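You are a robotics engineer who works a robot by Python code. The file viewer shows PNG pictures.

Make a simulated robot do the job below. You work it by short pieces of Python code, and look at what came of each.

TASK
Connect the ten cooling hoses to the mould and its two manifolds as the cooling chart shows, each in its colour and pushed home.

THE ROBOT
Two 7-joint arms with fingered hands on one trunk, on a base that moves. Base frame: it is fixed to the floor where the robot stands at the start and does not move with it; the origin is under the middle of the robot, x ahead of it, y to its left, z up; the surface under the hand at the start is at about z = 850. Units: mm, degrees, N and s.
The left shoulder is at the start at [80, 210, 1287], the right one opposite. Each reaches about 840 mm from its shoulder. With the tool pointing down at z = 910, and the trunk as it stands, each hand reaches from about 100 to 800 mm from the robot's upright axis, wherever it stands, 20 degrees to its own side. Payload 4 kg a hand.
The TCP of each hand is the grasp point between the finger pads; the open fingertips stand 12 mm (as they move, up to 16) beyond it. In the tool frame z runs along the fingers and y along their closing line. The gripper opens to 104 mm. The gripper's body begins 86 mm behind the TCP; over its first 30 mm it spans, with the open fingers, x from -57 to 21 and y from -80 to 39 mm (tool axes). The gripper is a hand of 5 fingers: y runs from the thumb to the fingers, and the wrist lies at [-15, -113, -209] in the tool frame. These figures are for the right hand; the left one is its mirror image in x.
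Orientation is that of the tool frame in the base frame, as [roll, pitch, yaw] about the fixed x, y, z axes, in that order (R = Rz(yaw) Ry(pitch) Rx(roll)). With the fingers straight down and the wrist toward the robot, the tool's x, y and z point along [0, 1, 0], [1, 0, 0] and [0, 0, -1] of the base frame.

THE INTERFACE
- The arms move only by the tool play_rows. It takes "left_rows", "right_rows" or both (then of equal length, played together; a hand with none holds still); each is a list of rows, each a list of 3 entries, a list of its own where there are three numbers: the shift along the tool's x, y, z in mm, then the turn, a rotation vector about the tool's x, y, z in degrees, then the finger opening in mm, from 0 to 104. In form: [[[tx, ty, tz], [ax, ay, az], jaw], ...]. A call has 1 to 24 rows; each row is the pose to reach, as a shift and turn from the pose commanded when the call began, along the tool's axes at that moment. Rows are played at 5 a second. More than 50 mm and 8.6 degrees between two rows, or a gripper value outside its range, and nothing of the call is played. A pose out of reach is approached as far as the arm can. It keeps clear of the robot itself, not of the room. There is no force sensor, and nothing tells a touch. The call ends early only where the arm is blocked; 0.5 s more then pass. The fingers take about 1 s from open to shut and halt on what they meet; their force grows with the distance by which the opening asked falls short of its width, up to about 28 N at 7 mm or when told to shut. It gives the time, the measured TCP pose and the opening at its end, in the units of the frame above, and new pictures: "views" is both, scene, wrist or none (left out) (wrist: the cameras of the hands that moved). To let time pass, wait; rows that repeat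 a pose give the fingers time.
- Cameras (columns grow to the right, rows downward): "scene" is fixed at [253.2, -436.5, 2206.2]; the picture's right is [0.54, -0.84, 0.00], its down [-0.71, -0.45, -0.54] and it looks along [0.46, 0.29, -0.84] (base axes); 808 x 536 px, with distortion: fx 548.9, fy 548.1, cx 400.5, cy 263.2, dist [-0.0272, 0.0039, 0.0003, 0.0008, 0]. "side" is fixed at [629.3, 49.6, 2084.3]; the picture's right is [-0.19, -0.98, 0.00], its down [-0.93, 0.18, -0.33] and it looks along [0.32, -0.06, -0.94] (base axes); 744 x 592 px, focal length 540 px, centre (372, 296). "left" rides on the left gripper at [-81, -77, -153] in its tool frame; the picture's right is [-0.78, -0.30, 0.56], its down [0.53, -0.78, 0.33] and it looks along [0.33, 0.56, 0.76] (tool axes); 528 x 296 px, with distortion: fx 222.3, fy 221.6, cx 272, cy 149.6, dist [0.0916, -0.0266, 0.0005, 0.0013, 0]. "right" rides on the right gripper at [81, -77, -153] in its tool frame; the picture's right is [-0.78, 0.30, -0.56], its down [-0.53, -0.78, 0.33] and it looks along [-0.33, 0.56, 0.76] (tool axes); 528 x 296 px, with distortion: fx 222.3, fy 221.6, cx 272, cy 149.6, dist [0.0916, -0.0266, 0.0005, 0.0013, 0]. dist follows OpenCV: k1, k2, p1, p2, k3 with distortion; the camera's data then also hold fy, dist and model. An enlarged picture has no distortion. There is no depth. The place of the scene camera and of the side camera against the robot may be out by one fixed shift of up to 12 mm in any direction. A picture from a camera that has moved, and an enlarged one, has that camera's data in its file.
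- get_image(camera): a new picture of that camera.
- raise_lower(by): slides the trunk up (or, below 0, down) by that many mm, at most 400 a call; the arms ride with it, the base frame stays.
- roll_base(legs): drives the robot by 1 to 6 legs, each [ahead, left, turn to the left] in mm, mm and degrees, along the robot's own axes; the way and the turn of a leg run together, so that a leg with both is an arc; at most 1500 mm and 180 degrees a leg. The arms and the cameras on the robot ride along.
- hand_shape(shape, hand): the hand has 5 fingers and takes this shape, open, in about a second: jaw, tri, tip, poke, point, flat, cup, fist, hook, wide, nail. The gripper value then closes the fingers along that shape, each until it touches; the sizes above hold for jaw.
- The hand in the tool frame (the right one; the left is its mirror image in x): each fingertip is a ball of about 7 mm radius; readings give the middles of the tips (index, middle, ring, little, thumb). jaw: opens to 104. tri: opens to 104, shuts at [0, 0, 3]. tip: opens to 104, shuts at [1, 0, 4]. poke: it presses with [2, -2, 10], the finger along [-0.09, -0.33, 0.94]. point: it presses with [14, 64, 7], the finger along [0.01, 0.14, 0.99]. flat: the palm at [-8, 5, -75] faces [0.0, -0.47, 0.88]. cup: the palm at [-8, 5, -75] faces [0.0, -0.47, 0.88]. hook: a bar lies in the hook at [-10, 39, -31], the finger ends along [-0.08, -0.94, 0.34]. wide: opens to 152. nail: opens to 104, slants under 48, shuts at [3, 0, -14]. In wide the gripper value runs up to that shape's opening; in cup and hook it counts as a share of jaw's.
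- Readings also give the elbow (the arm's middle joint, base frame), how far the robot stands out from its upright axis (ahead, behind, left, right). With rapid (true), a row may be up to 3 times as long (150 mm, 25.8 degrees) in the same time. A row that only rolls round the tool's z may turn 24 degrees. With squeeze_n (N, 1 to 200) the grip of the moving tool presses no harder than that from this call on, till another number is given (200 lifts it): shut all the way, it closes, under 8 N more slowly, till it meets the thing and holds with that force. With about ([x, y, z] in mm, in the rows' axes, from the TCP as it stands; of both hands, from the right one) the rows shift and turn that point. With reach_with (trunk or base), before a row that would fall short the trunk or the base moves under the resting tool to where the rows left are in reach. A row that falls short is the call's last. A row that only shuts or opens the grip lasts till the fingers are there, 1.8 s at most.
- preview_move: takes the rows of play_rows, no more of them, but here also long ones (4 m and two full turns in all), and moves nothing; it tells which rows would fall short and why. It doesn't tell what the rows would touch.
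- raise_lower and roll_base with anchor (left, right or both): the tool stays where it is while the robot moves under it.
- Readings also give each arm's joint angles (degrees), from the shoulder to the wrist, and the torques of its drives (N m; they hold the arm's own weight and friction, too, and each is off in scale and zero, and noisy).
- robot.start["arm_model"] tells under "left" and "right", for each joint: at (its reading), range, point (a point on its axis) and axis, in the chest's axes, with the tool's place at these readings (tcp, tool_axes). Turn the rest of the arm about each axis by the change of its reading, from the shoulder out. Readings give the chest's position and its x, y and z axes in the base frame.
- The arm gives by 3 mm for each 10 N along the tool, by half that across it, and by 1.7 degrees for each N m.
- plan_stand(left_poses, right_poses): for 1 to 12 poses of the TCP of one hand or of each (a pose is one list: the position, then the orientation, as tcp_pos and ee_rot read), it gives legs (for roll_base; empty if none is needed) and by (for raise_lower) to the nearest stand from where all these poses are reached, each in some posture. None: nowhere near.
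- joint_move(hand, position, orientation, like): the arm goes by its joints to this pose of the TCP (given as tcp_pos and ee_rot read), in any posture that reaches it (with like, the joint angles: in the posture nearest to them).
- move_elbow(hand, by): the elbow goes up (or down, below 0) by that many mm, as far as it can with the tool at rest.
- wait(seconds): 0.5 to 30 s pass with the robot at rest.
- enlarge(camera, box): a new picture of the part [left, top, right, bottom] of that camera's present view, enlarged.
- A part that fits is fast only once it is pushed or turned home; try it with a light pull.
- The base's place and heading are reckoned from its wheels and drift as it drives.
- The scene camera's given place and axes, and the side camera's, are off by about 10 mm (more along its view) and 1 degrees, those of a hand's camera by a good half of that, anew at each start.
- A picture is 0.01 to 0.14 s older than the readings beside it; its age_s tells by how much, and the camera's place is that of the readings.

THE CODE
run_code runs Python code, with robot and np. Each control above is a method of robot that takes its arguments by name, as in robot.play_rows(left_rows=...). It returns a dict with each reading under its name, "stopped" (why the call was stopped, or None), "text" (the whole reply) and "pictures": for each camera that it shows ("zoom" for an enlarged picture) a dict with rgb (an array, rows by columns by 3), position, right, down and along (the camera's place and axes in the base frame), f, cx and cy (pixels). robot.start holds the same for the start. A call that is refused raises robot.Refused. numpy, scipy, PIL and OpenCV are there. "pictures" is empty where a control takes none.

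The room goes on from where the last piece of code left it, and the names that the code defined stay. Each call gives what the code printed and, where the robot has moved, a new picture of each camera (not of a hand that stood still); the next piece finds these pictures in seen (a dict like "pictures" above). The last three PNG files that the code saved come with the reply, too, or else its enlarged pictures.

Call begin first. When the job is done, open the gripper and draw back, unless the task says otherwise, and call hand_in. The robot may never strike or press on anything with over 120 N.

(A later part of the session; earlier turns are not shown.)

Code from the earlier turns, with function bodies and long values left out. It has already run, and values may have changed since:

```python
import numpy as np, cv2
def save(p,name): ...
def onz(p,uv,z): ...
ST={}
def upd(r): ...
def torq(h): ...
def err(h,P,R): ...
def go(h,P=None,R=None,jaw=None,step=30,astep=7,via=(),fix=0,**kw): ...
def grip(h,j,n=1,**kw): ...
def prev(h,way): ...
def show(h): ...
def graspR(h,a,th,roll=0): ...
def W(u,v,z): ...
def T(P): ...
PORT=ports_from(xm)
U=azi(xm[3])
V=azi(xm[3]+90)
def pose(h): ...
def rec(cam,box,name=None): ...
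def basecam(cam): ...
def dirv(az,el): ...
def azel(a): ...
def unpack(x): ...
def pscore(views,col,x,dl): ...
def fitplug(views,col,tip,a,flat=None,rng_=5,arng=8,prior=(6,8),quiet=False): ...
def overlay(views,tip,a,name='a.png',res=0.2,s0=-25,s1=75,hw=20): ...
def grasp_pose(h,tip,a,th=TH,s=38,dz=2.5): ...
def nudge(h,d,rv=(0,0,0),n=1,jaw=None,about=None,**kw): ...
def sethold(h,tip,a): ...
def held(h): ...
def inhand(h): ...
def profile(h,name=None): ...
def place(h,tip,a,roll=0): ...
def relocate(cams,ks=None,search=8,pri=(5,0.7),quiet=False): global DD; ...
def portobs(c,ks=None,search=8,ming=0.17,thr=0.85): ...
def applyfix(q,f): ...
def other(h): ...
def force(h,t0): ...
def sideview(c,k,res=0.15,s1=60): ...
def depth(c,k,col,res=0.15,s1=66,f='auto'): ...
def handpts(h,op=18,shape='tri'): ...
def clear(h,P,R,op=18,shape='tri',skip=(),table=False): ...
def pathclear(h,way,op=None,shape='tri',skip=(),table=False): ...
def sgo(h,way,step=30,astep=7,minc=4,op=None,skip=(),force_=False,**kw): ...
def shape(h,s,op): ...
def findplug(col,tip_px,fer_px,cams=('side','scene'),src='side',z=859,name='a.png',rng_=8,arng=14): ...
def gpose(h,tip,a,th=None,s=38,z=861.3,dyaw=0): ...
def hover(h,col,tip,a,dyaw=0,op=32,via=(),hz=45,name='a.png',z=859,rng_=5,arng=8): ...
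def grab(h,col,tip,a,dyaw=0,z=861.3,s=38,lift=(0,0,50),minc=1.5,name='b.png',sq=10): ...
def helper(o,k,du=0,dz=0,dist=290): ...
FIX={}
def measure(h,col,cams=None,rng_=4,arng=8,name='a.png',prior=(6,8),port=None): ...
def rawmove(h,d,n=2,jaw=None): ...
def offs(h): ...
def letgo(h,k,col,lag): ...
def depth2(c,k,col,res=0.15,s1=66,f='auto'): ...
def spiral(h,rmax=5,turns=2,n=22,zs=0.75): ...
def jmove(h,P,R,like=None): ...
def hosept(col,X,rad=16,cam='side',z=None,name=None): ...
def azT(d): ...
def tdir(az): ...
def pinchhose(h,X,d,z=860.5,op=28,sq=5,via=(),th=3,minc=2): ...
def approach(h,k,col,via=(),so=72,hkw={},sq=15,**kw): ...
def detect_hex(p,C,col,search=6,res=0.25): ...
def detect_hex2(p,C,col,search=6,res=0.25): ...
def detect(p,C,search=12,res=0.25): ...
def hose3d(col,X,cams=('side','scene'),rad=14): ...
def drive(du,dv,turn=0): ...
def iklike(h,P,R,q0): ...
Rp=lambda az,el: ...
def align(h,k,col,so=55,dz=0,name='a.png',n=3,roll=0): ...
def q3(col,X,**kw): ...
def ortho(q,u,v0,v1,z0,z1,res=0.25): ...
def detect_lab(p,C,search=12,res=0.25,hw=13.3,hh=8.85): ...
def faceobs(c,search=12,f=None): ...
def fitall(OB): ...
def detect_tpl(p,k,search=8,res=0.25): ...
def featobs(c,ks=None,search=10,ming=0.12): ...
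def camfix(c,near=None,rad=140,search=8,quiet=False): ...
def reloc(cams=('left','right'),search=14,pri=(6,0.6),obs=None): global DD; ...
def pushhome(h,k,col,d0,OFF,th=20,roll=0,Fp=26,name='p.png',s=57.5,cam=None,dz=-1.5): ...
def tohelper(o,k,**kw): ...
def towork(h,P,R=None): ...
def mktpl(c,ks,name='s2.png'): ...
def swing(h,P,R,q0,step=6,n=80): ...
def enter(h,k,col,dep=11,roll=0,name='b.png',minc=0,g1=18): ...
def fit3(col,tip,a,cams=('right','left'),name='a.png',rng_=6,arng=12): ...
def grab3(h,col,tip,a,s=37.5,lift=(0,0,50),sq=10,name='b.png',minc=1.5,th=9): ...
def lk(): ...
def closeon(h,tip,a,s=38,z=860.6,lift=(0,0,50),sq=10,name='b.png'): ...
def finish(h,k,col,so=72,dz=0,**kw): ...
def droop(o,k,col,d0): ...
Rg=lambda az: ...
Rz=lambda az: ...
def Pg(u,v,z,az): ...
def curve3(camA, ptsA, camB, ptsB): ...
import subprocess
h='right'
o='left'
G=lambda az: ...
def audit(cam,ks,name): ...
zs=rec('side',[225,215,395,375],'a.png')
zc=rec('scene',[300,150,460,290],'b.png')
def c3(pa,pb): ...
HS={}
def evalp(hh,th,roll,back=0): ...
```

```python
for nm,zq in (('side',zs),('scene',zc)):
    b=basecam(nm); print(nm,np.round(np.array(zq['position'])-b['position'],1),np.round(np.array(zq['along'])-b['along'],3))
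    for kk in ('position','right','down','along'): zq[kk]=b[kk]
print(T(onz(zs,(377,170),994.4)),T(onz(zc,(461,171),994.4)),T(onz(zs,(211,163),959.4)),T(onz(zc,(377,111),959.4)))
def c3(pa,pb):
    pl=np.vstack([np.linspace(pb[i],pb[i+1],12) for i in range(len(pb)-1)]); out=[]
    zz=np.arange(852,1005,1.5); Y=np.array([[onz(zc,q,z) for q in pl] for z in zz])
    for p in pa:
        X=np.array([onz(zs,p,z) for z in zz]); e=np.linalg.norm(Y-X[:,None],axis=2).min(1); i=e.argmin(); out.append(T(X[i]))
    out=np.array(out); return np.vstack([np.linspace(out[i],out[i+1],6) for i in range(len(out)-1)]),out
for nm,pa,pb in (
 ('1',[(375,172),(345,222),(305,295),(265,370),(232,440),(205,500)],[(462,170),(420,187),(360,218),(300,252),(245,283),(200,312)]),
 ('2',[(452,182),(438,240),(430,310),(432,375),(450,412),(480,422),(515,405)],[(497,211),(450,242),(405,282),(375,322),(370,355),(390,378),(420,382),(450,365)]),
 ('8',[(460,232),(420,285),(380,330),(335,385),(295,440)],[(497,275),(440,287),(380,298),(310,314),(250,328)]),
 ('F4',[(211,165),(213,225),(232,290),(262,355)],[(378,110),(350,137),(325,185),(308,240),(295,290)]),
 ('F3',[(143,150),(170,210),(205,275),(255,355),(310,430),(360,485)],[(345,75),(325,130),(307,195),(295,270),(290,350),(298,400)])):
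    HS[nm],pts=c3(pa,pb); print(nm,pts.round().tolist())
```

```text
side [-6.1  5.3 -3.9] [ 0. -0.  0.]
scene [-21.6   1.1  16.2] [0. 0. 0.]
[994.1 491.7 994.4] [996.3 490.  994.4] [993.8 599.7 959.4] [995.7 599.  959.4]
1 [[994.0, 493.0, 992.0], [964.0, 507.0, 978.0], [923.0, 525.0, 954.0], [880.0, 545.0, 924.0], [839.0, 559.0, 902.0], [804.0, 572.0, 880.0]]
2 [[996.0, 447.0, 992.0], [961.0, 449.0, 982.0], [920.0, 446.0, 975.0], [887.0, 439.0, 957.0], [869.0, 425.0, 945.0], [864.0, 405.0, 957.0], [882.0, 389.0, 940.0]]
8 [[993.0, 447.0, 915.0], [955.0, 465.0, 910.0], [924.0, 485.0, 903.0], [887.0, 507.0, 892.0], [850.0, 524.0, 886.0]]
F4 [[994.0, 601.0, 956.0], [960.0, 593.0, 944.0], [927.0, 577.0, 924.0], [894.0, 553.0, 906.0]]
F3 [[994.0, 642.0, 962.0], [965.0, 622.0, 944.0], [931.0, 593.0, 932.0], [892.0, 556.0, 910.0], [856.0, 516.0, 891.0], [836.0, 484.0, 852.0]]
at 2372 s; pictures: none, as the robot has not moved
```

```python
for hh in ('right','left'):
    for th in (25,35,45,55):
        for roll in ((-25,-15,-5,5) if hh=='right' else (0,10,20,35,70,90)):
            print(hh,th,roll,*evalp(hh,th,roll))
```

```text
right 25 -25 (9.3, 1) {'1': -8, '2': 21, '8': 20, 'F4': 17, 'F3': 22}
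right 25 -15 (11.9, 8) {'1': -7, '2': 13, '8': 15, 'F4': 33, 'F3': 40}
right 25 -5 (7.2, 8) {'1': -8, '2': 0, '8': 11, 'F4': 48, 'F3': 56}
right 25 5 (3.2, 8) {'1': -13, '2': -10, '8': 7, 'F4': 57, 'F3': 71}
right 35 -25 (16.6, 8) {'1': -9, '2': 21, '8': 20, 'F4': 15, 'F3': 15}
right 35 -15 (12.6, 8) {'1': -7, '2': 10, '8': 15, 'F4': 29, 'F3': 31}
right 35 -5 (7.8, 8) {'1': -13, '2': -2, '8': 11, 'F4': 43, 'F3': 45}
right 35 5 (3.7, 8) {'1': -14, '2': -9, '8': 7, 'F4': 53, 'F3': 58}
right 45 -25 (17.5, 8) {'1': -11, '2': 20, '8': 10, 'F4': 9, 'F3': 7}
right 45 -15 (13.2, 8) {'1': -14, '2': 9, '8': 8, 'F4': 21, 'F3': 20}
right 45 -5 (8.4, 8) {'1': -19, '2': 0, '8': 6, 'F4': 33, 'F3': 33}
right 45 5 (4.3, 8) {'1': -16, '2': -3, '8': 3, 'F4': 45, 'F3': 44}
right 55 -25 (18.4, 8) {'1': -25, '2': 18, '8': 0, 'F4': 0, 'F3': -3}
right 55 -15 (13.6, 8) {'1': -20, '2': 10, '8': -3, 'F4': 10, 'F3': 8}
right 55 -5 (8.9, 8) {'1': -25, '2': 4, '8': -5, 'F4': 20, 'F3': 18}
right 55 5 (4.9, 8) {'1': -16, '2': 1, '8': -7, 'F4': 30, 'F3': 28}
left 25 0 (8.6, 8) {'1': -12, '2': -8, '8': 7, 'F4': 48, 'F3': 51}
left 25 10 (11.6, 8) {'1': -10, '2': 3, '8': 11, 'F4': 39, 'F3': 43}
left 25 20 (10.6, 1) {'1': -10, '2': 12, '8': 14, 'F4': 31, 'F3': 35}
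left 25 35 (13.9, 1) {'1': -18, '2': 25, '8': 17, 'F4': 19, 'F3': 24}
left 25 70 (26.3, 'F4') {'1': 7, '2': 50, '8': 27, 'F4': -15, 'F3': -8}
left 25 90 (10.7, 'F2') {'1': 21, '2': 59, '8': 24, 'F4': -23, 'F3': -25}
left 35 0 (9.0, 8) {'1': -7, '2': -13, '8': 5, 'F4': 39, 'F3': 41}
left 35 10 (11.7, 8) {'1': -9, '2': -1, '8': 10, 'F4': 32, 'F3': 35}
left 35 20 (13.4, 8) {'1': -17, '2': 12, '8': 13, 'F4': 26, 'F3': 29}
left 35 35 (16.6, 8) {'1': -21, '2': 23, '8': 17, 'F4': 19, 'F3': 23}
left 35 70 (26.8, 8) {'1': -3, '2': 49, '8': 16, 'F4': -13, 'F3': -6}
left 35 90 (19.4, 'table') {'1': 6, '2': 59, '8': 12, 'F4': -16, 'F3': -19}
left 45 0 (9.3, 8) {'1': -6, '2': -20, '8': 3, 'F4': 31, 'F3': 33}
left 45 10 (11.7, 8) {'1': -13, '2': -9, '8': 8, 'F4': 26, 'F3': 29}
left 45 20 (13.4, 8) {'1': -15, '2': 3, '8': 12, 'F4': 23, 'F3': 26}
left 45 35 (16.6, 8) {'1': -21, '2': 21, '8': 11, 'F4': 17, 'F3': 17}
left 45 70 (26.8, 8) {'1': -10, '2': 47, '8': 5, 'F4': -10, 'F3': -3}
left 45 90 (19.4, 'table') {'1': -12, '2': 57, '8': 1, 'F4': -8, 'F3': -11}
left 55 0 (9.5, 8) {'1': -10, '2': -25, '8': 1, 'F4': 25, 'F3': 27}
left 55 10 (11.6, 8) {'1': -14, '2': -15, '8': 6, 'F4': 24, 'F3': 24}
left 55 20 (13.4, 8) {'1': -21, '2': -4, '8': 5, 'F4': 22, 'F3': 19}
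left 55 35 (16.6, 8) {'1': -21, '2': 12, '8': 2, 'F4': 15, 'F3': 13}
left 55 70 (26.8, 8) {'1': -20, '2': 44, '8': -5, 'F4': -6, 'F3': -1}
left 55 90 (19.4, 'table') {'1': -25, '2': 55, '8': -11, 'F4': -4, 'F3': -4}
at 2372 s; pictures: none, as the robot has not moved
```

```python
R7=graspR('right',U,35,-18); P7=PORT[7]+U*(15-57.5)-R7[:,2]*3
for back in (0,20,40,60,80,100,130): print(back,*evalp('right',35,-18,back))
for dv in (0,60,120,160):
    w=[(W(800,330-dv*0.5,1060),Rz(40),None),(P7-R7[:,2]*170-V*dv,R7,None),(P7-V*dv,R7,None),(P7+U*15-V*dv,R7,None)]
    print(dv,prev(h,w).split('\n')[0][:200])
```

```text
0 (14.1, 8) {'1': -7, '2': 14, '8': 17, 'F4': 25, 'F3': 26}
20 (24.5, 1) {'1': -6, '2': 16, '8': 27, 'F4': 33, 'F3': 40}
40 (23.5, 1) {'1': 0, '2': 18, '8': 39, 'F4': 37, 'F3': 46}
60 (23.5, 1) {'1': 3, '2': 23, '8': 54, 'F4': 43, 'F3': 52}
80 (28.4, 1) {'1': 2, '2': 31, '8': 69, 'F4': 49, 'F3': 57}
100 (40.2, 1) {'1': 15, '2': 44, '8': 85, 'F4': 60, 'F3': 65}
130 (64.2, 1) {'1': 42, '2': 65, '8': 108, 'F4': 77, 'F3': 81}
0 every row is in reach
60 every row is in reach
120 every row is in reach
160 every row is in reach
at 2372 s; pictures: scene, side
```

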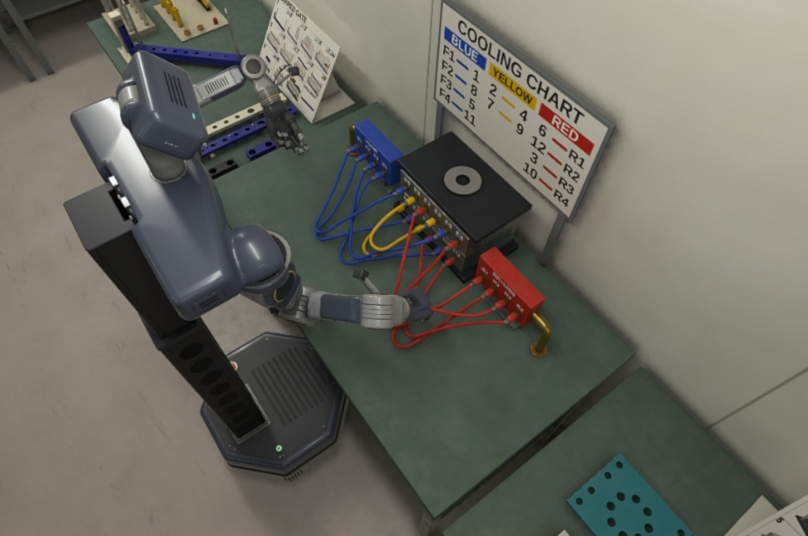

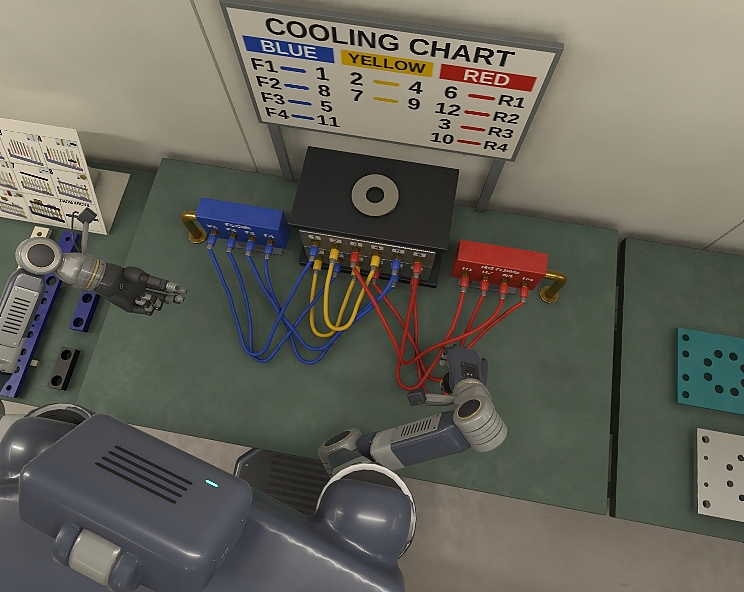

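```python
sgo(o,[(W(850,850,1120),None)]); show(o)
sgo(h,[(W(800,330,1060),Rz(40))]); shape(h,'tip',32)
sgo(h,[(P7-R7[:,2]*170,R7),(P7-R7[:,2]*115,R7)],step=22); show(h)
FIX[h]=camfix(h,PORT[7],rad=150); print(T(offs(h)) if FIX[h] is not None else None)
rec('right',[100,60,400,260],'a.png')
```

```text
left [1100.7  484.  1120.3] [-94.7   0.1 161.7] w 28.1 q [  84.3   74.3  -76.5   71.3  119.1 -106.4   84.8] elb [829.2, 731.9, 1206.9]
right [1054.4  149.3 1006.4] [158.6 -32.9  -6.2] w 32.7 q [ -80.3   50.9   52.2   57.6 -102.1  -98.1  127.3] elb [683.2, 270.2, 1093.6]
  fix right [-1.7 -0.2  0.8] [0.03, 0.04, 0.06] l1 l2 l3 l7 lF4 res 0.12
[-1.6 -0.1  0.8]
at 2383 s; pictures: scene, right, left, side, a.png
```

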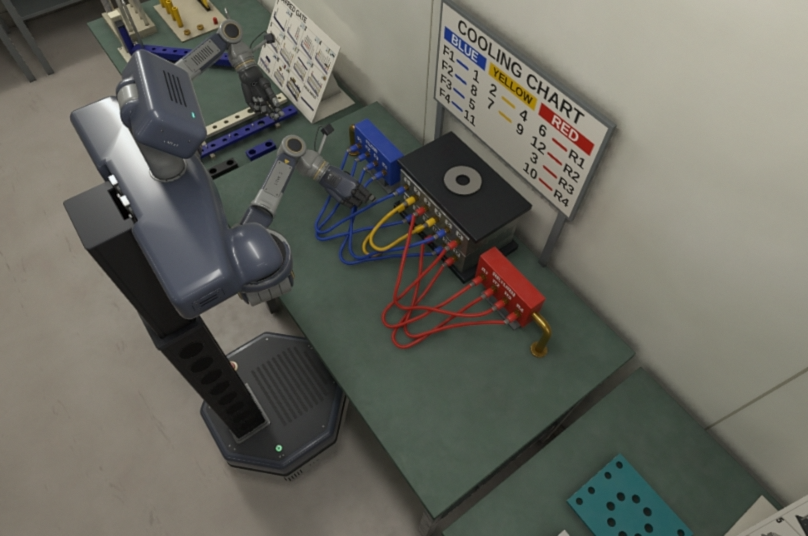

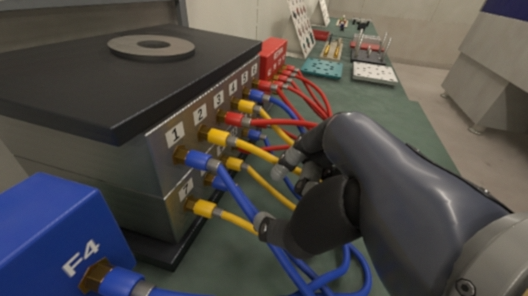

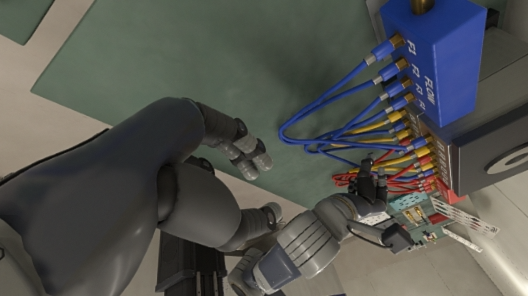

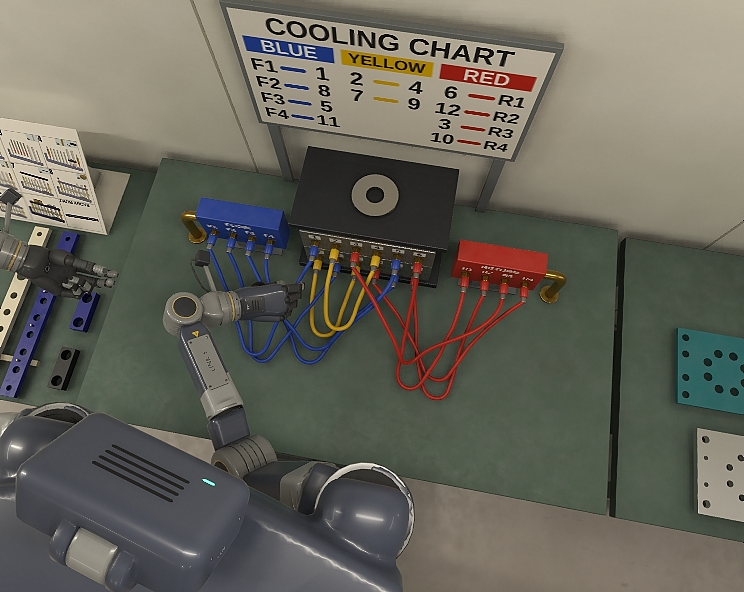

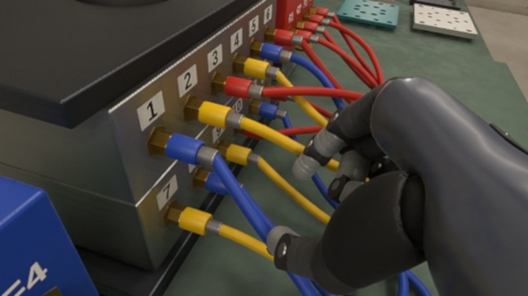

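```python
OFF=offs(h); P7=PORT[7]+U*(15-58.5)-R7[:,2]*3-OFF
sgo(h,[(P7-R7[:,2]*55,R7)],step=8); rec('right',[100,60,400,260],'a.png')
grip(h,23,2); sgo(h,[(P7-R7[:,2]*24,R7)],step=6,skip=(7,),minc=2); show(h)
FIX[h]=camfix(h,PORT[7],rad=150) or FIX[h]; print(T(offs(h)))
rec('right',[130,100,360,250],'b.png')
```

```text
right [1098.4  107.8  934.1] [158.  -33.2  -5.9] w 20.4 q [ -67.3   50.    50.5   40.5 -100.8  -90.6  138.9] elb [725.8, 239.9, 1090.3]
  fix right [-2.3 -0.1  0.3] [0.09, 0.04, 0.01] l1 l2 l3 l7 res 0.11
Traceback (most recent call last):
  File "code302", line 4, in <module>
    FIX[h]=camfix(h,PORT[7],rad=150) or FIX[h]; print(T(offs(h)))
           ^^^^^^^^^^^^^^^^^^^^^^^^^^^^^^^^^^^
ValueError: The truth value of an array with more than one element is ambiguous. Use a.any() or a.all()
at 2388 s; pictures: scene, right, side, a.png
```

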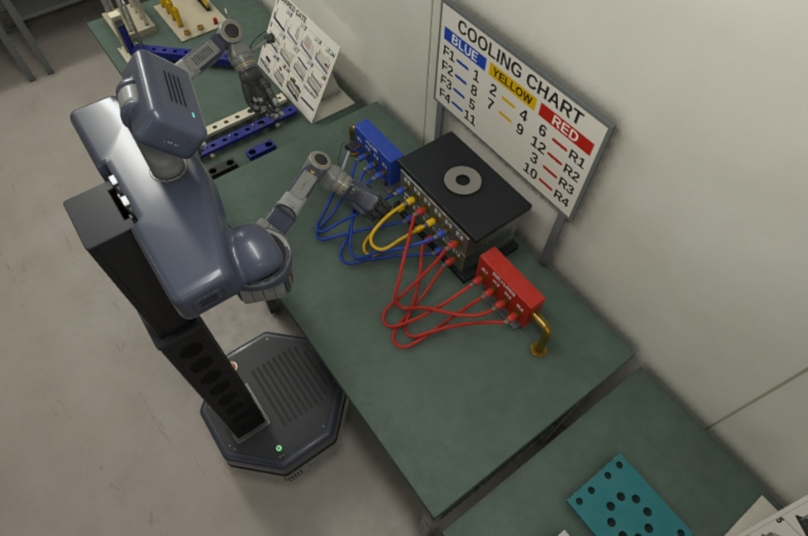

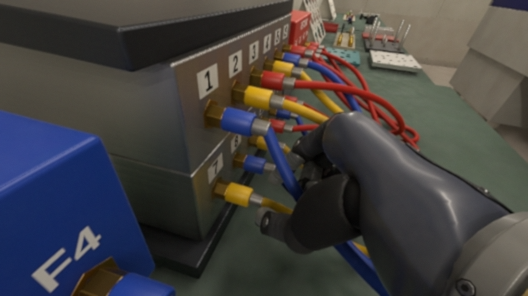

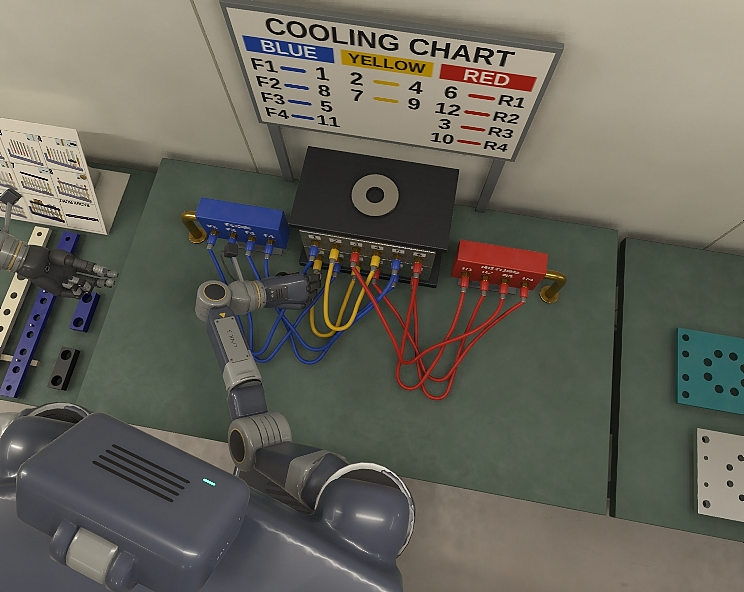

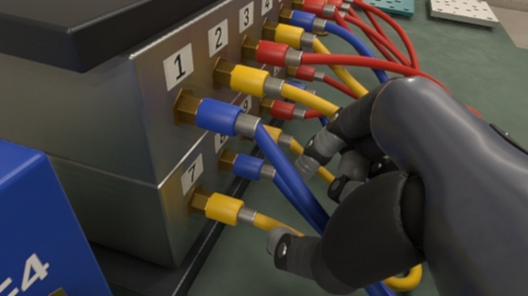

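```python
print([j['range'] for j in robot.start['arm_model']['right']['joints']] if 'joints' in robot.start['arm_model']['right'] else robot.start['arm_model']['right'].keys())
f=camfix(h,PORT[7],rad=150)
if f is not None: FIX[h]=f
OFF=offs(h); P7=PORT[7]+U*(15-58.5)-R7[:,2]*3-OFF
d0,_=depth2(h,7,'yellow'); print('depth before',d0)
ta=torq(h); go(h,P7,R7,step=6); e,_=err(h,P7,R7); print('err',T(e),'F',force(h,ta)); show(h)
rec('right',[170,130,340,250],'a.png')
t0=torq(h); p0=pose(h)[0]; grip(h,0,3,squeeze_n=19); print('w',ST[h+'_gripper_width'],[ST[h+'_fingertips'][i] for i in(0,4)],force(h,t0))
rec('right',[170,130,340,250],'b.png')
```

```text
dict_keys(['at', 'range', 'point', 'axis', 'slides', 'tcp', 'tool_axes'])
  fix right [-2.3 -0.1  0.3] [0.09, 0.04, 0.01] l1 l2 l3 l7 res 0.11
depth before 14.860898290493232
err [ 2.   1.1 -0.8] F [-0.7 -0.8  0.3]
right [1105.1   97.2  917.4] [158.3 -33.5  -6.5] w 21.1 q [ -63.3   50.6   49.7   34.7 -100.9  -89.2  142.8] elb [738.9, 235.5, 1092.6]
w 3.0 [[1.1, 9.3, 3.9], [0.6, -12.2, 3.3]] [0.4 1.8 1. ]
at 2391 s; pictures: scene, right, side, a.png, b.png
```

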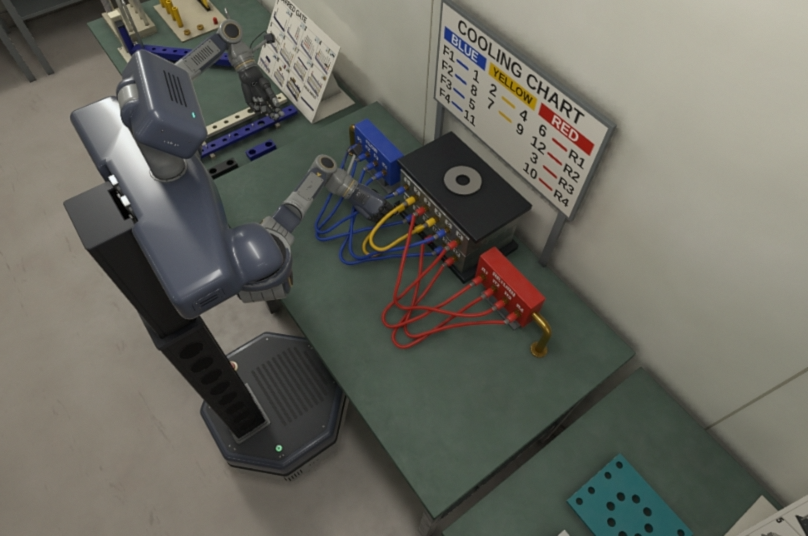

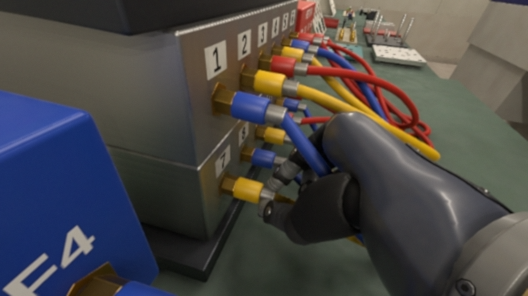

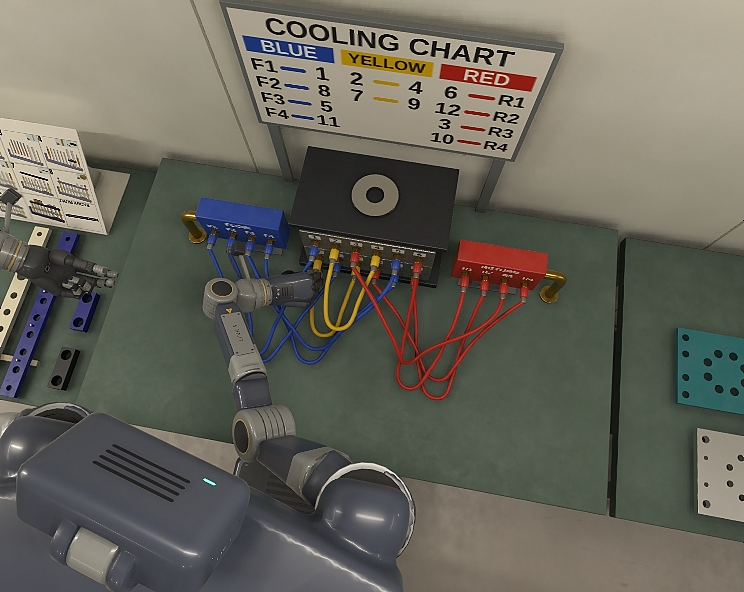

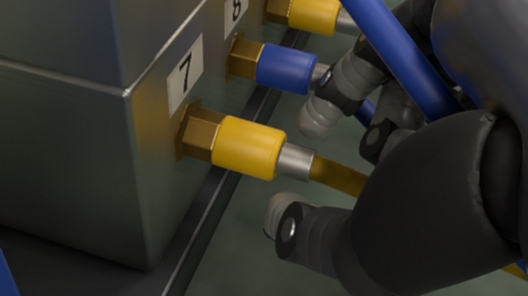

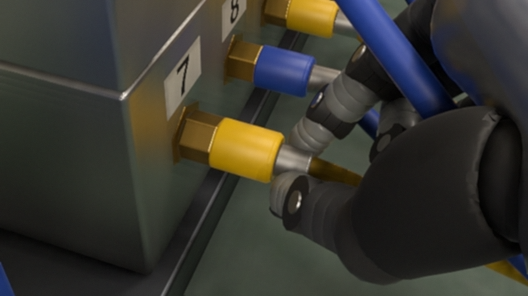

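```python
print(robot.start['arm_model']['right']['range'])
Pc,Rc=pose(h); print(prev(h,[(Pc+U*18,Rc,None)]).split('\n')[0], clear(h,Pc+U*10,Rc,12,'tip',skip=(7,)))
tot=np.zeros(3); F=force(h,t0)
for i in range(7):
    if F[0]>=25 or tot[0]>17: break
    dd=float(np.clip((26-F[0])/3.2,1.5,5)); rawmove(h,W(dd,0,0)); tot[0]+=dd; F=force(h,t0)
    print(round(tot[0],1),T(pose(h)[0]-p0),F)
d,im=depth2(h,7,'yellow'); print('depth',d,[ST[h+'_fingertips'][i] for i in(0,4)]); save(im,'a.png')
rec('right',[170,130,340,250],'b.png')
```

```text
[[-107.0, 107.0], [-66.0, 124.0], [-147.0, 147.0], [2.0, 147.0], [-164.0, 164.0], [-115.0, 115.0], [-172.0, 172.0]]
every row is in reach (15.2, 1)
5.0 [ 1.2  0.5 -0.7] [10.9  1.   0.4]
9.7 [ 3.9 -0.4 -0.8] [17.5  1.7 -0.4]
12.4 [ 4.8  1.4 -0.5] [20.2  1.7 -0.5]
14.2 [ 5.2  1.2 -0.6] [25.5  1.5 -2.2]
depth 14.798349691718945 [[0.9, 8.8, 4.9], [-5.3, -11.4, 1.9]]
at 2394 s; pictures: scene, right, side, a.png, b.png
```

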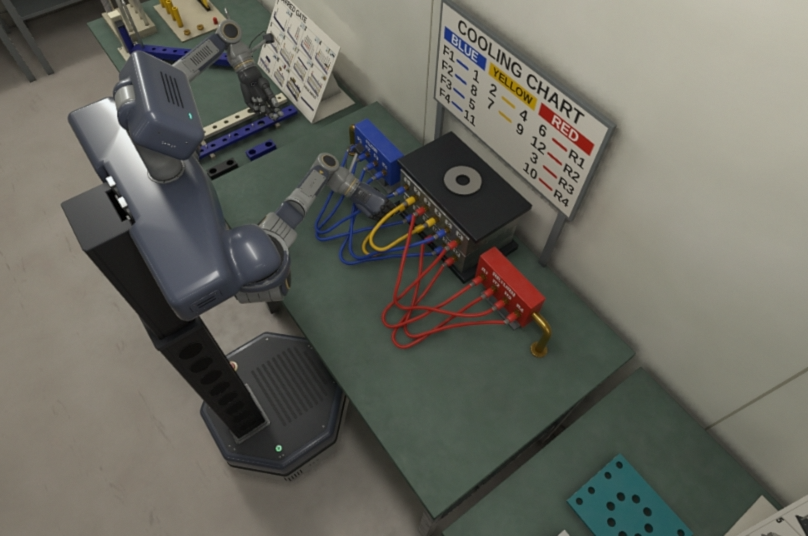

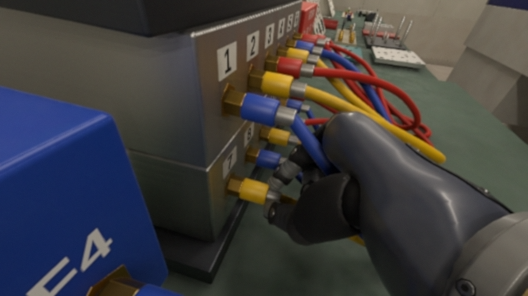

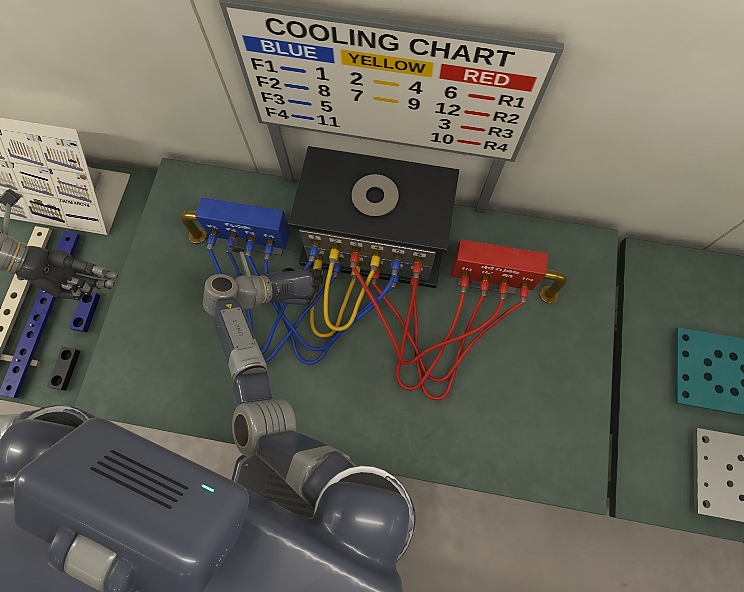

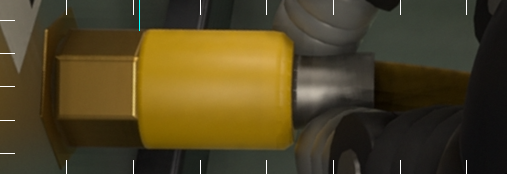

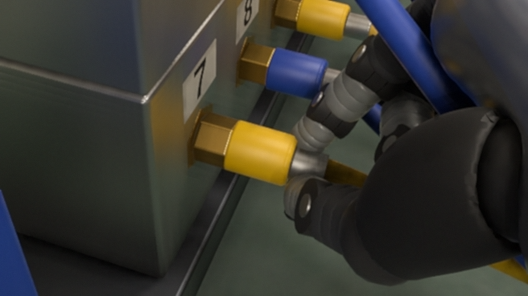

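```python
spiral(h,rmax=4.0,zs=0.4); F=force(h,t0); print(T(pose(h)[0]-p0),F)
d,im=depth2(h,7,'yellow'); print('depth',d,[ST[h+'_fingertips'][i] for i in(0,4)])
ims=[im]
if d<15.3 and F[0]<28:
    dd=float(np.clip((30-F[0])/3.0,1.5,4)); rawmove(h,U*dd); tot[0]+=dd; F=force(h,t0); print(T(pose(h)[0]-p0),F)
    d,im=depth2(h,7,'yellow'); print('depth',d,[ST[h+'_fingertips'][i] for i in(0,4)]); ims.append(im)
save(np.vstack(ims),'a.png'); rec('right',[170,130,340,250],'b.png')
```

```text
[ 5.6  2.  -0.4] [21.4  0.9 -2.9]
depth 15.268411617702922 [[0.7, 10.3, 4.7], [-4.1, -10.4, 2.3]]
[ 5.9  1.8 -0.5] [27.2 -0.  -3.7]
depth 15.148736857328213 [[0.7, 10.3, 4.7], [-4.1, -10.4, 2.3]]
at 2399 s; pictures: scene, side, a.png, b.png
```

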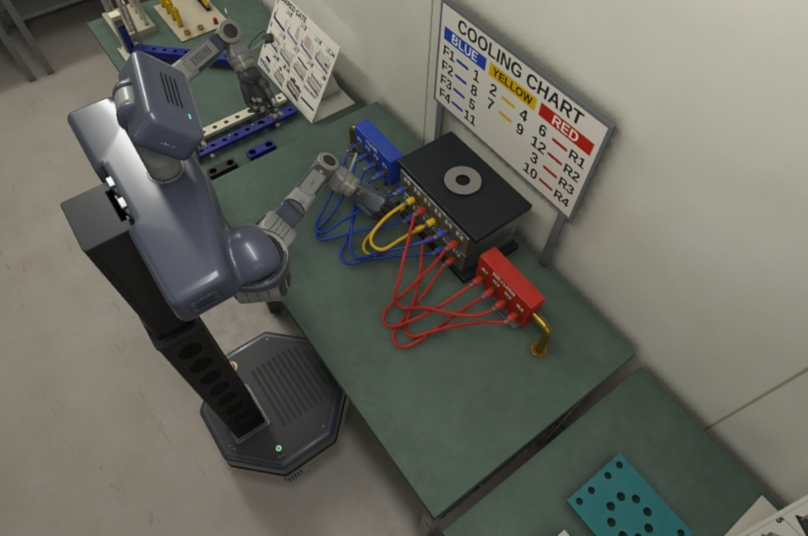

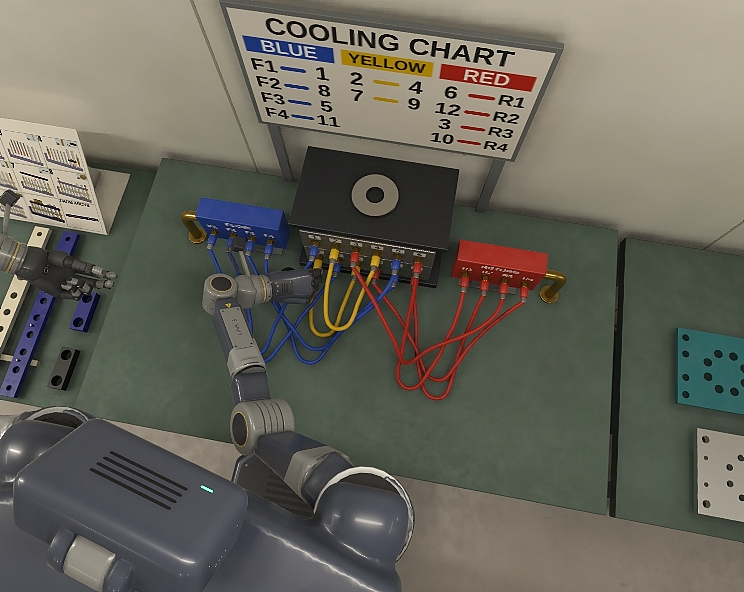

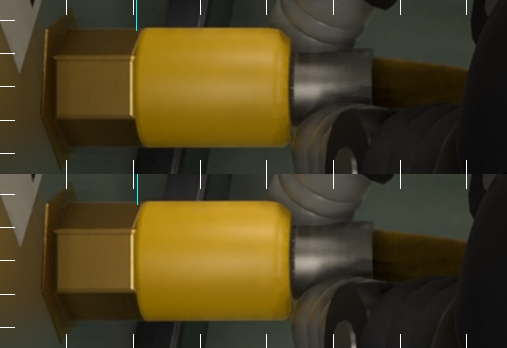

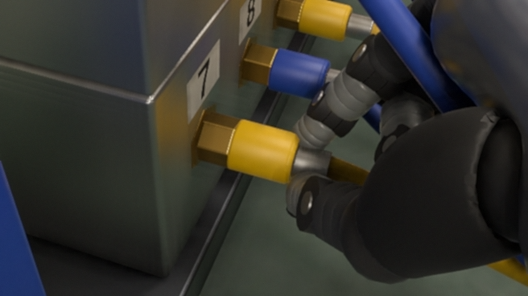

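```python
ims=[]
for i in range(2):
    spiral(h,rmax=4.5,zs=0.5); F=force(h,t0)
    d,im=depth2(h,7,'yellow'); d8,im8=depth2(h,8,'blue'); print(T(pose(h)[0]-p0),F,'depth %.2f ref8 %.2f'%(d,d8),[ST[h+'_fingertips'][i] for i in(0,4)]); ims.append(im)
ims.append(im8); save(np.vstack(ims),'a.png')
```

```text
[8.1 1.2 0.4] [28.1 -1.4 -3.7] depth 15.46 ref8 15.48 [[0.7, 10.3, 4.7], [-5.0, -9.4, 2.9]]
[8.2 1.4 0.4] [27.9 -0.2 -2.2] depth 15.48 ref8 15.49 [[0.7, 10.3, 4.7], [-5.0, -9.4, 2.9]]
at 2409 s; pictures: scene, side, a.png
```

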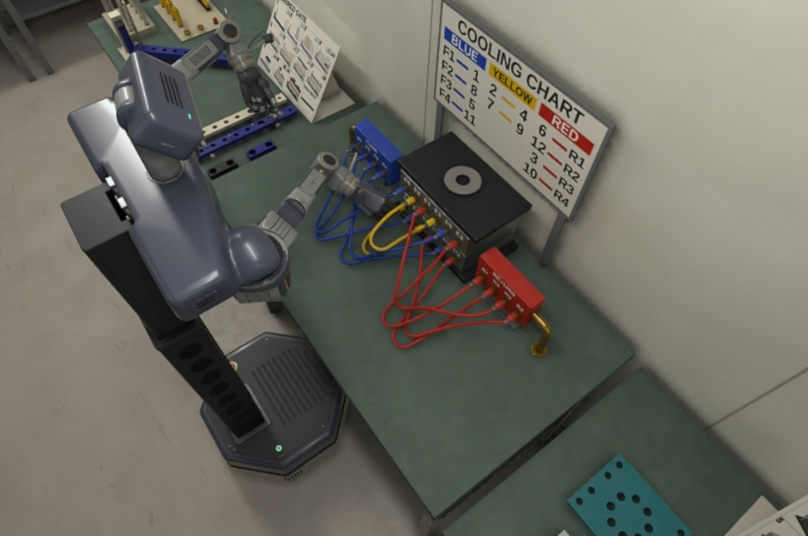

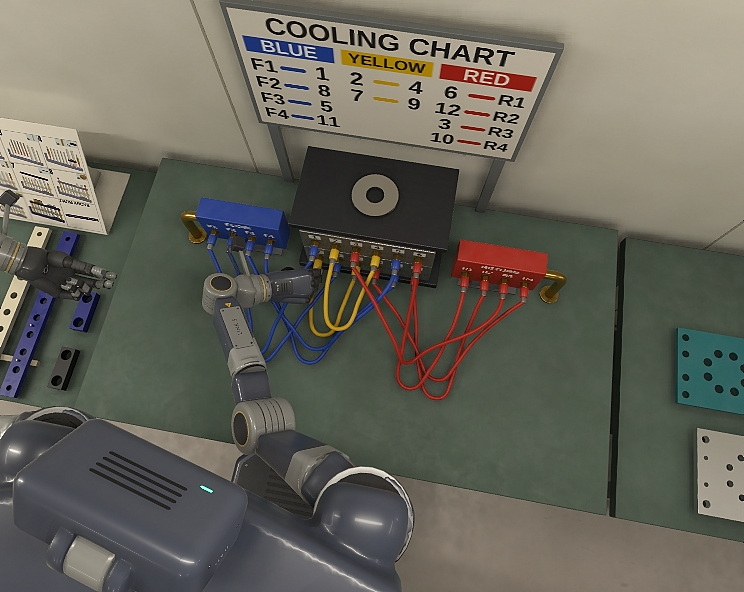

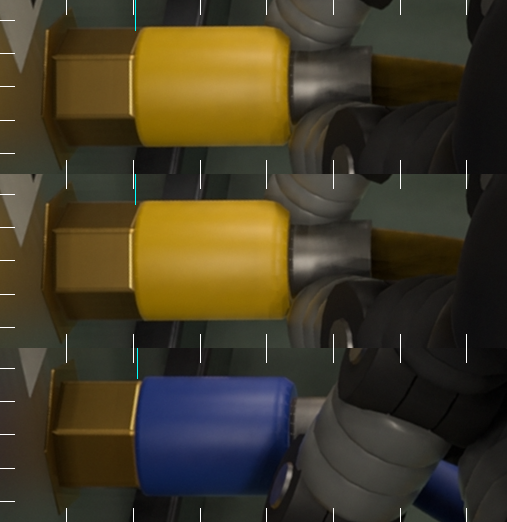

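```python
adv=float((pose(h)[0]-p0)@U); rawmove(h,-U*(tot[0]-adv+3),n=3); F=force(h,t0); print(F)
for i in range(4):
    if F[0]<-6: break
    rawmove(h,-U*2); F=force(h,t0); print(T(pose(h)[0]-p0),F)
d,im=depth2(h,7,'yellow'); d8,_=depth2(h,8,'blue'); print('after pull %.2f ref8 %.2f'%(d,d8)); save(im,'a.png')
```

```text
[ 2.3 -0.2 -1.8]
[4.2 1.4 0. ] [-4.1 -0.6 -2.2]
[ 3.7  1.5 -0.3] [-10.1   1.3  -1.7]
after pull 14.79 ref8 15.58
at 2411 s; pictures: scene, left, side, a.png
```

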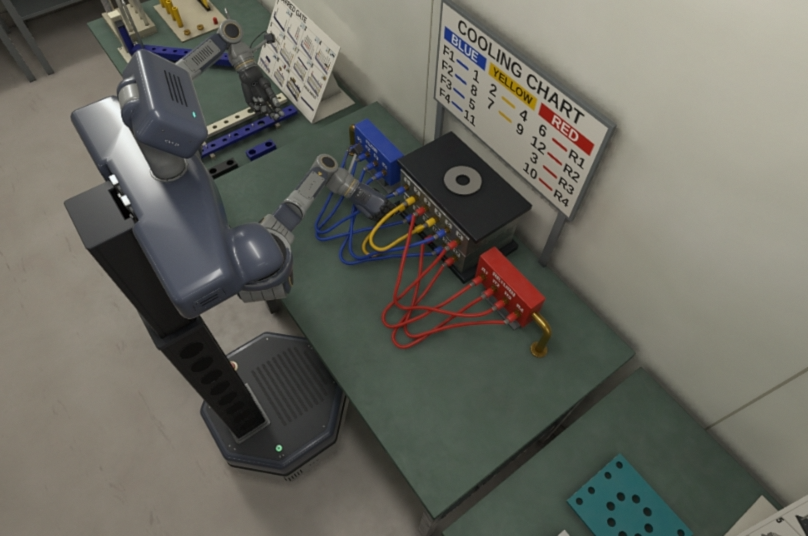

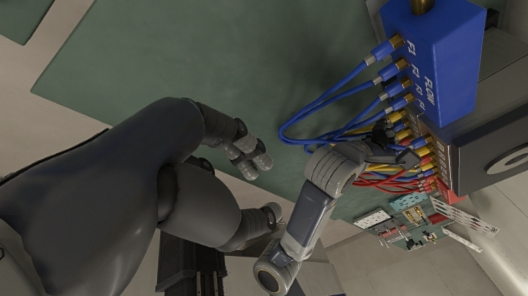

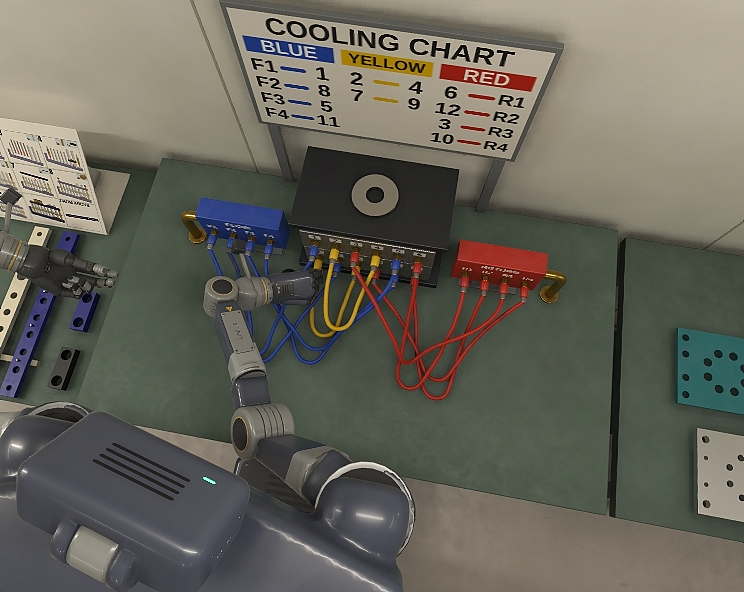

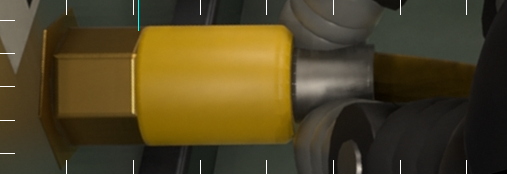

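```python
cum=0
for i in range(9):
    F=force(h,t0)
    if F[0]>=25 or cum>21: break
    dd=float(np.clip((26-F[0])/3.2,1.5,5)); rawmove(h,U*dd); cum+=dd
F=force(h,t0); print(cum,F,T(pose(h)[0]-p0))
for i in range(3):
    d,im=depth2(h,7,'yellow'); d8,_=depth2(h,8,'blue'); print('depth %.2f ref8 %.2f'%(d,d8),force(h,t0),[ST[h+'_fingertips'][j] for j in(0,4)])
    if d>d8-0.2: break
    spiral(h,rmax=4.5,zs=0.5)
# ease off to a small forward load, then open
for i in range(6):
    F=force(h,t0)
    if F[0]<7: break
    rawmove(h,-U*float(np.clip((F[0]-5)/3.6,1,4)))
print(force(h,t0)); grip(h,22,2)
d,im=depth2(h,7,'yellow'); d8,_=depth2(h,8,'blue'); print('released %.2f ref8 %.2f'%(d,d8)); save(im,'a.png')
rec('right',[170,130,340,250],'b.png')
```

```text
14.607704442246176 [25.5  1.3 -2.6] [ 7.1  1.1 -0.5]
depth 14.84 ref8 15.45 [25.5  1.3 -2.6] [[0.7, 10.3, 4.7], [-4.1, -9.2, 2.1]]
depth 15.45 ref8 15.47 [25.1 -0.9 -3.1] [[0.7, 10.3, 4.7], [-4.6, -10.4, 2.2]]
[ 6.7 -0.3 -2.9]
released 15.25 ref8 15.57
at 2422 s; pictures: scene, right, side, a.png, b.png
```

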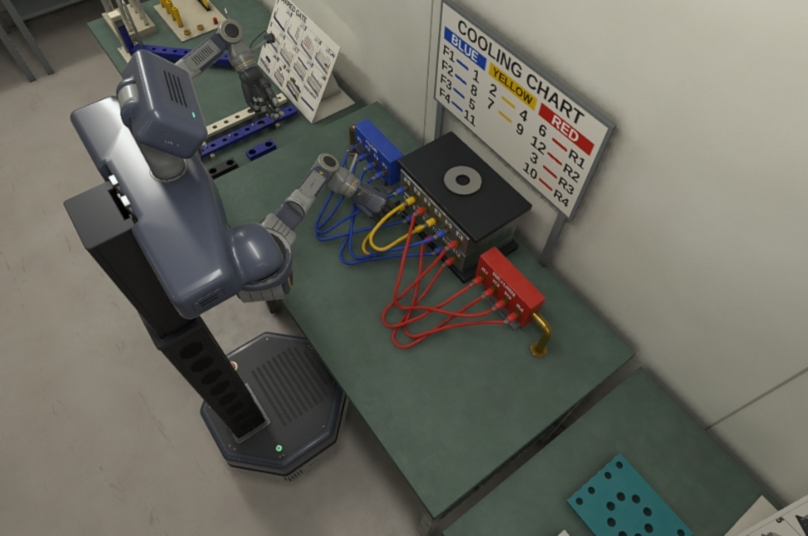

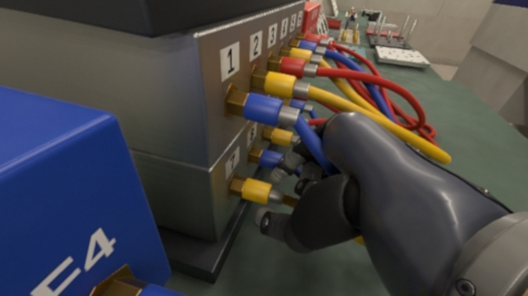

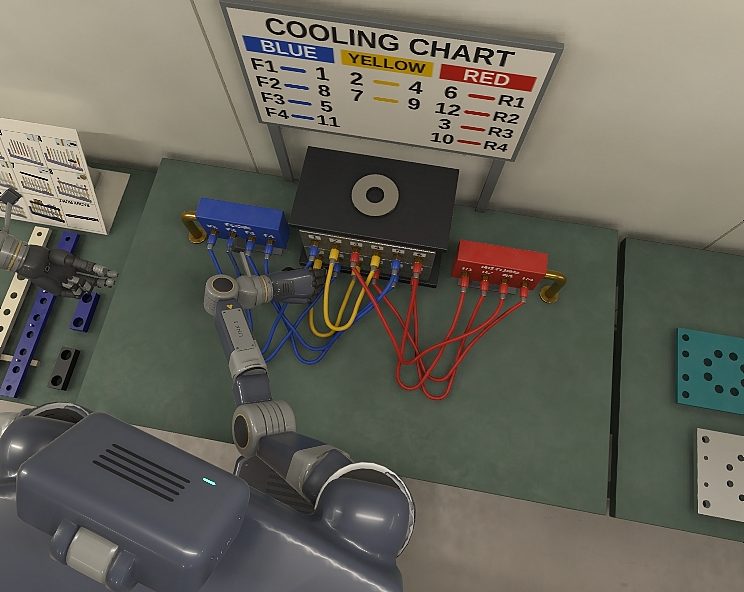

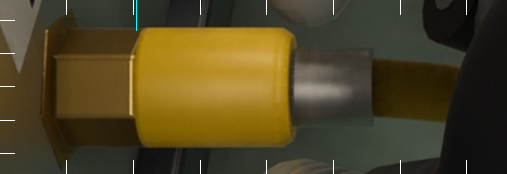

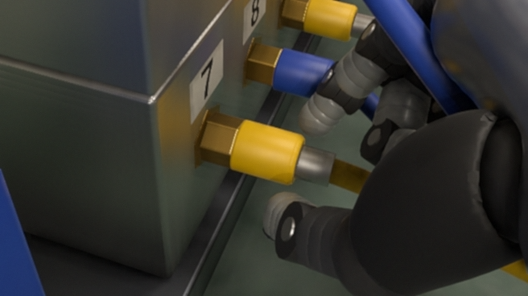

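```python
sgo(h,[(P7-R7[:,2]*26,R7)],step=7,skip=(7,),minc=2); grip(h,34,2)
sgo(h,[(P7-R7[:,2]*120,R7)],step=10); rec('right',[100,60,400,260],'a.png')
sgo(h,[(P7-R7[:,2]*175,R7)],step=20); show(h)
audit(h,[1,7,2,8],'b.png')
```

```text
right [1030.6  175.2 1055.2] [158.8 -32.8  -6.5] w 32.7 q [ -85.1   53.3   49.6   63.5 -103.9 -104.   121.3] elb [668.1, 283.6, 1102.2]
1 14.7; 7 15.6; 2 15.2; 8 15.9;
at 2428 s; pictures: scene, right, side, a.png, b.png
```

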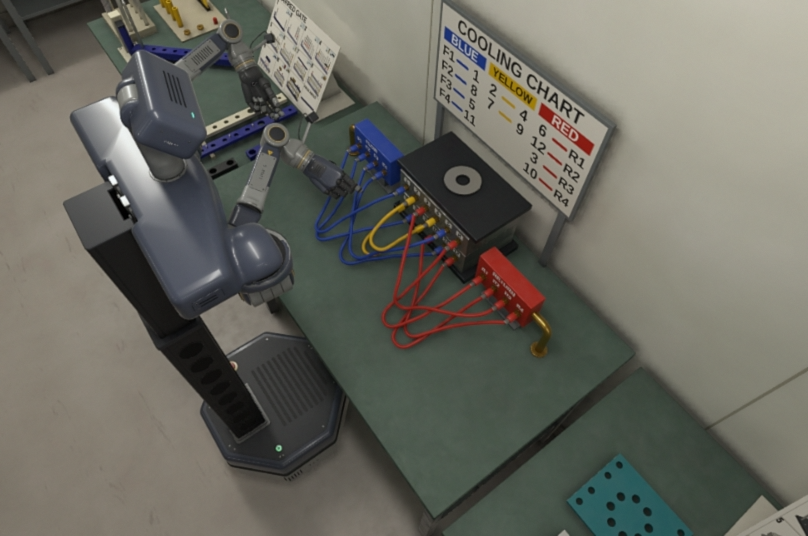

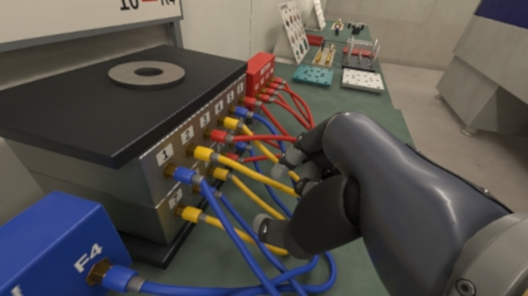

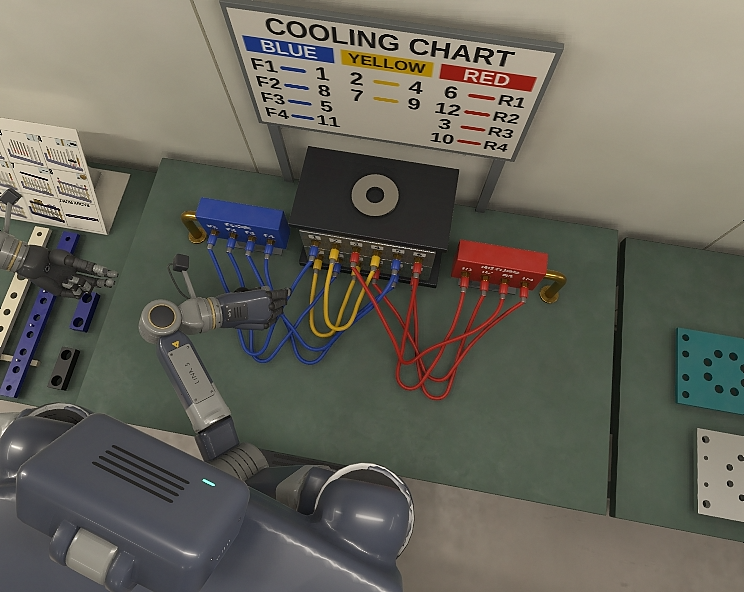

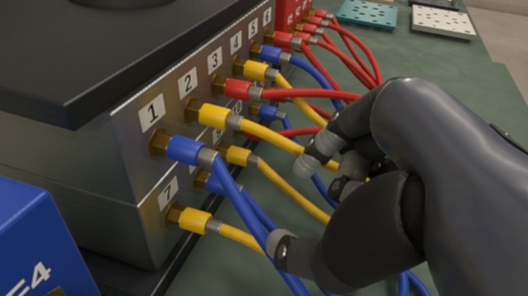

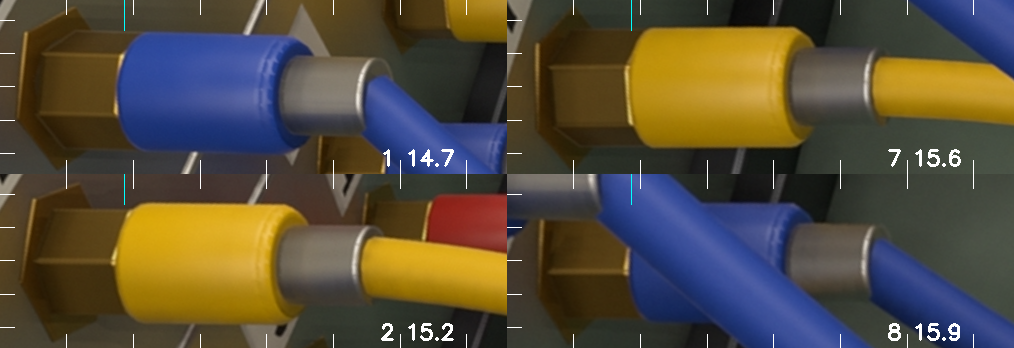

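```python
sgo(h,[(W(850,330,1080),Rz(15))]); shape(h,'tri',27)
R=graspR(h,U,15,-12); sgo(h,[(W(900,200,1085),R),(W(955,55,1045),R)]); show(h)
audit(h,['R1','R2','R3','R4'],'a.png')
Ph,Rh=helper(o,'F2',du=45,dz=105,dist=130); print(clear(o,Ph,Rh),T(Ph)); sgo(o,[(Ph,Rh)])
audit(o,['F1','F2','F3','F4'],'b.png')
Ph,Rh=helper(o,7,du=36,dz=110,dist=135); sgo(o,[(Ph,Rh)])
audit(o,[1,2,3,4,7,8],'c.png')
```

```text
right [ 910.5 -293.8 1043.5] [167.6 -14.6 -14.7] w 27.2 q [-33.7  50.2  67.5  96.2 -72.7 -65.4  47.3] elb [801.5, 142.0, 1093.1]
R1 36.5; R2 15.4; R3 15.5; R4 15.3; 
(146.2, 'F') [ 895.   818.4 1090. ]
F1 15.9; F2 15.6; F3 15.5; F4 15.5; 
1 15.4; 2 15.8; 3 15.9; 4 15.7; 7 15.5; 8 15.6;
at 2440 s; pictures: scene, right, left, side, a.png, b.png, c.png
```

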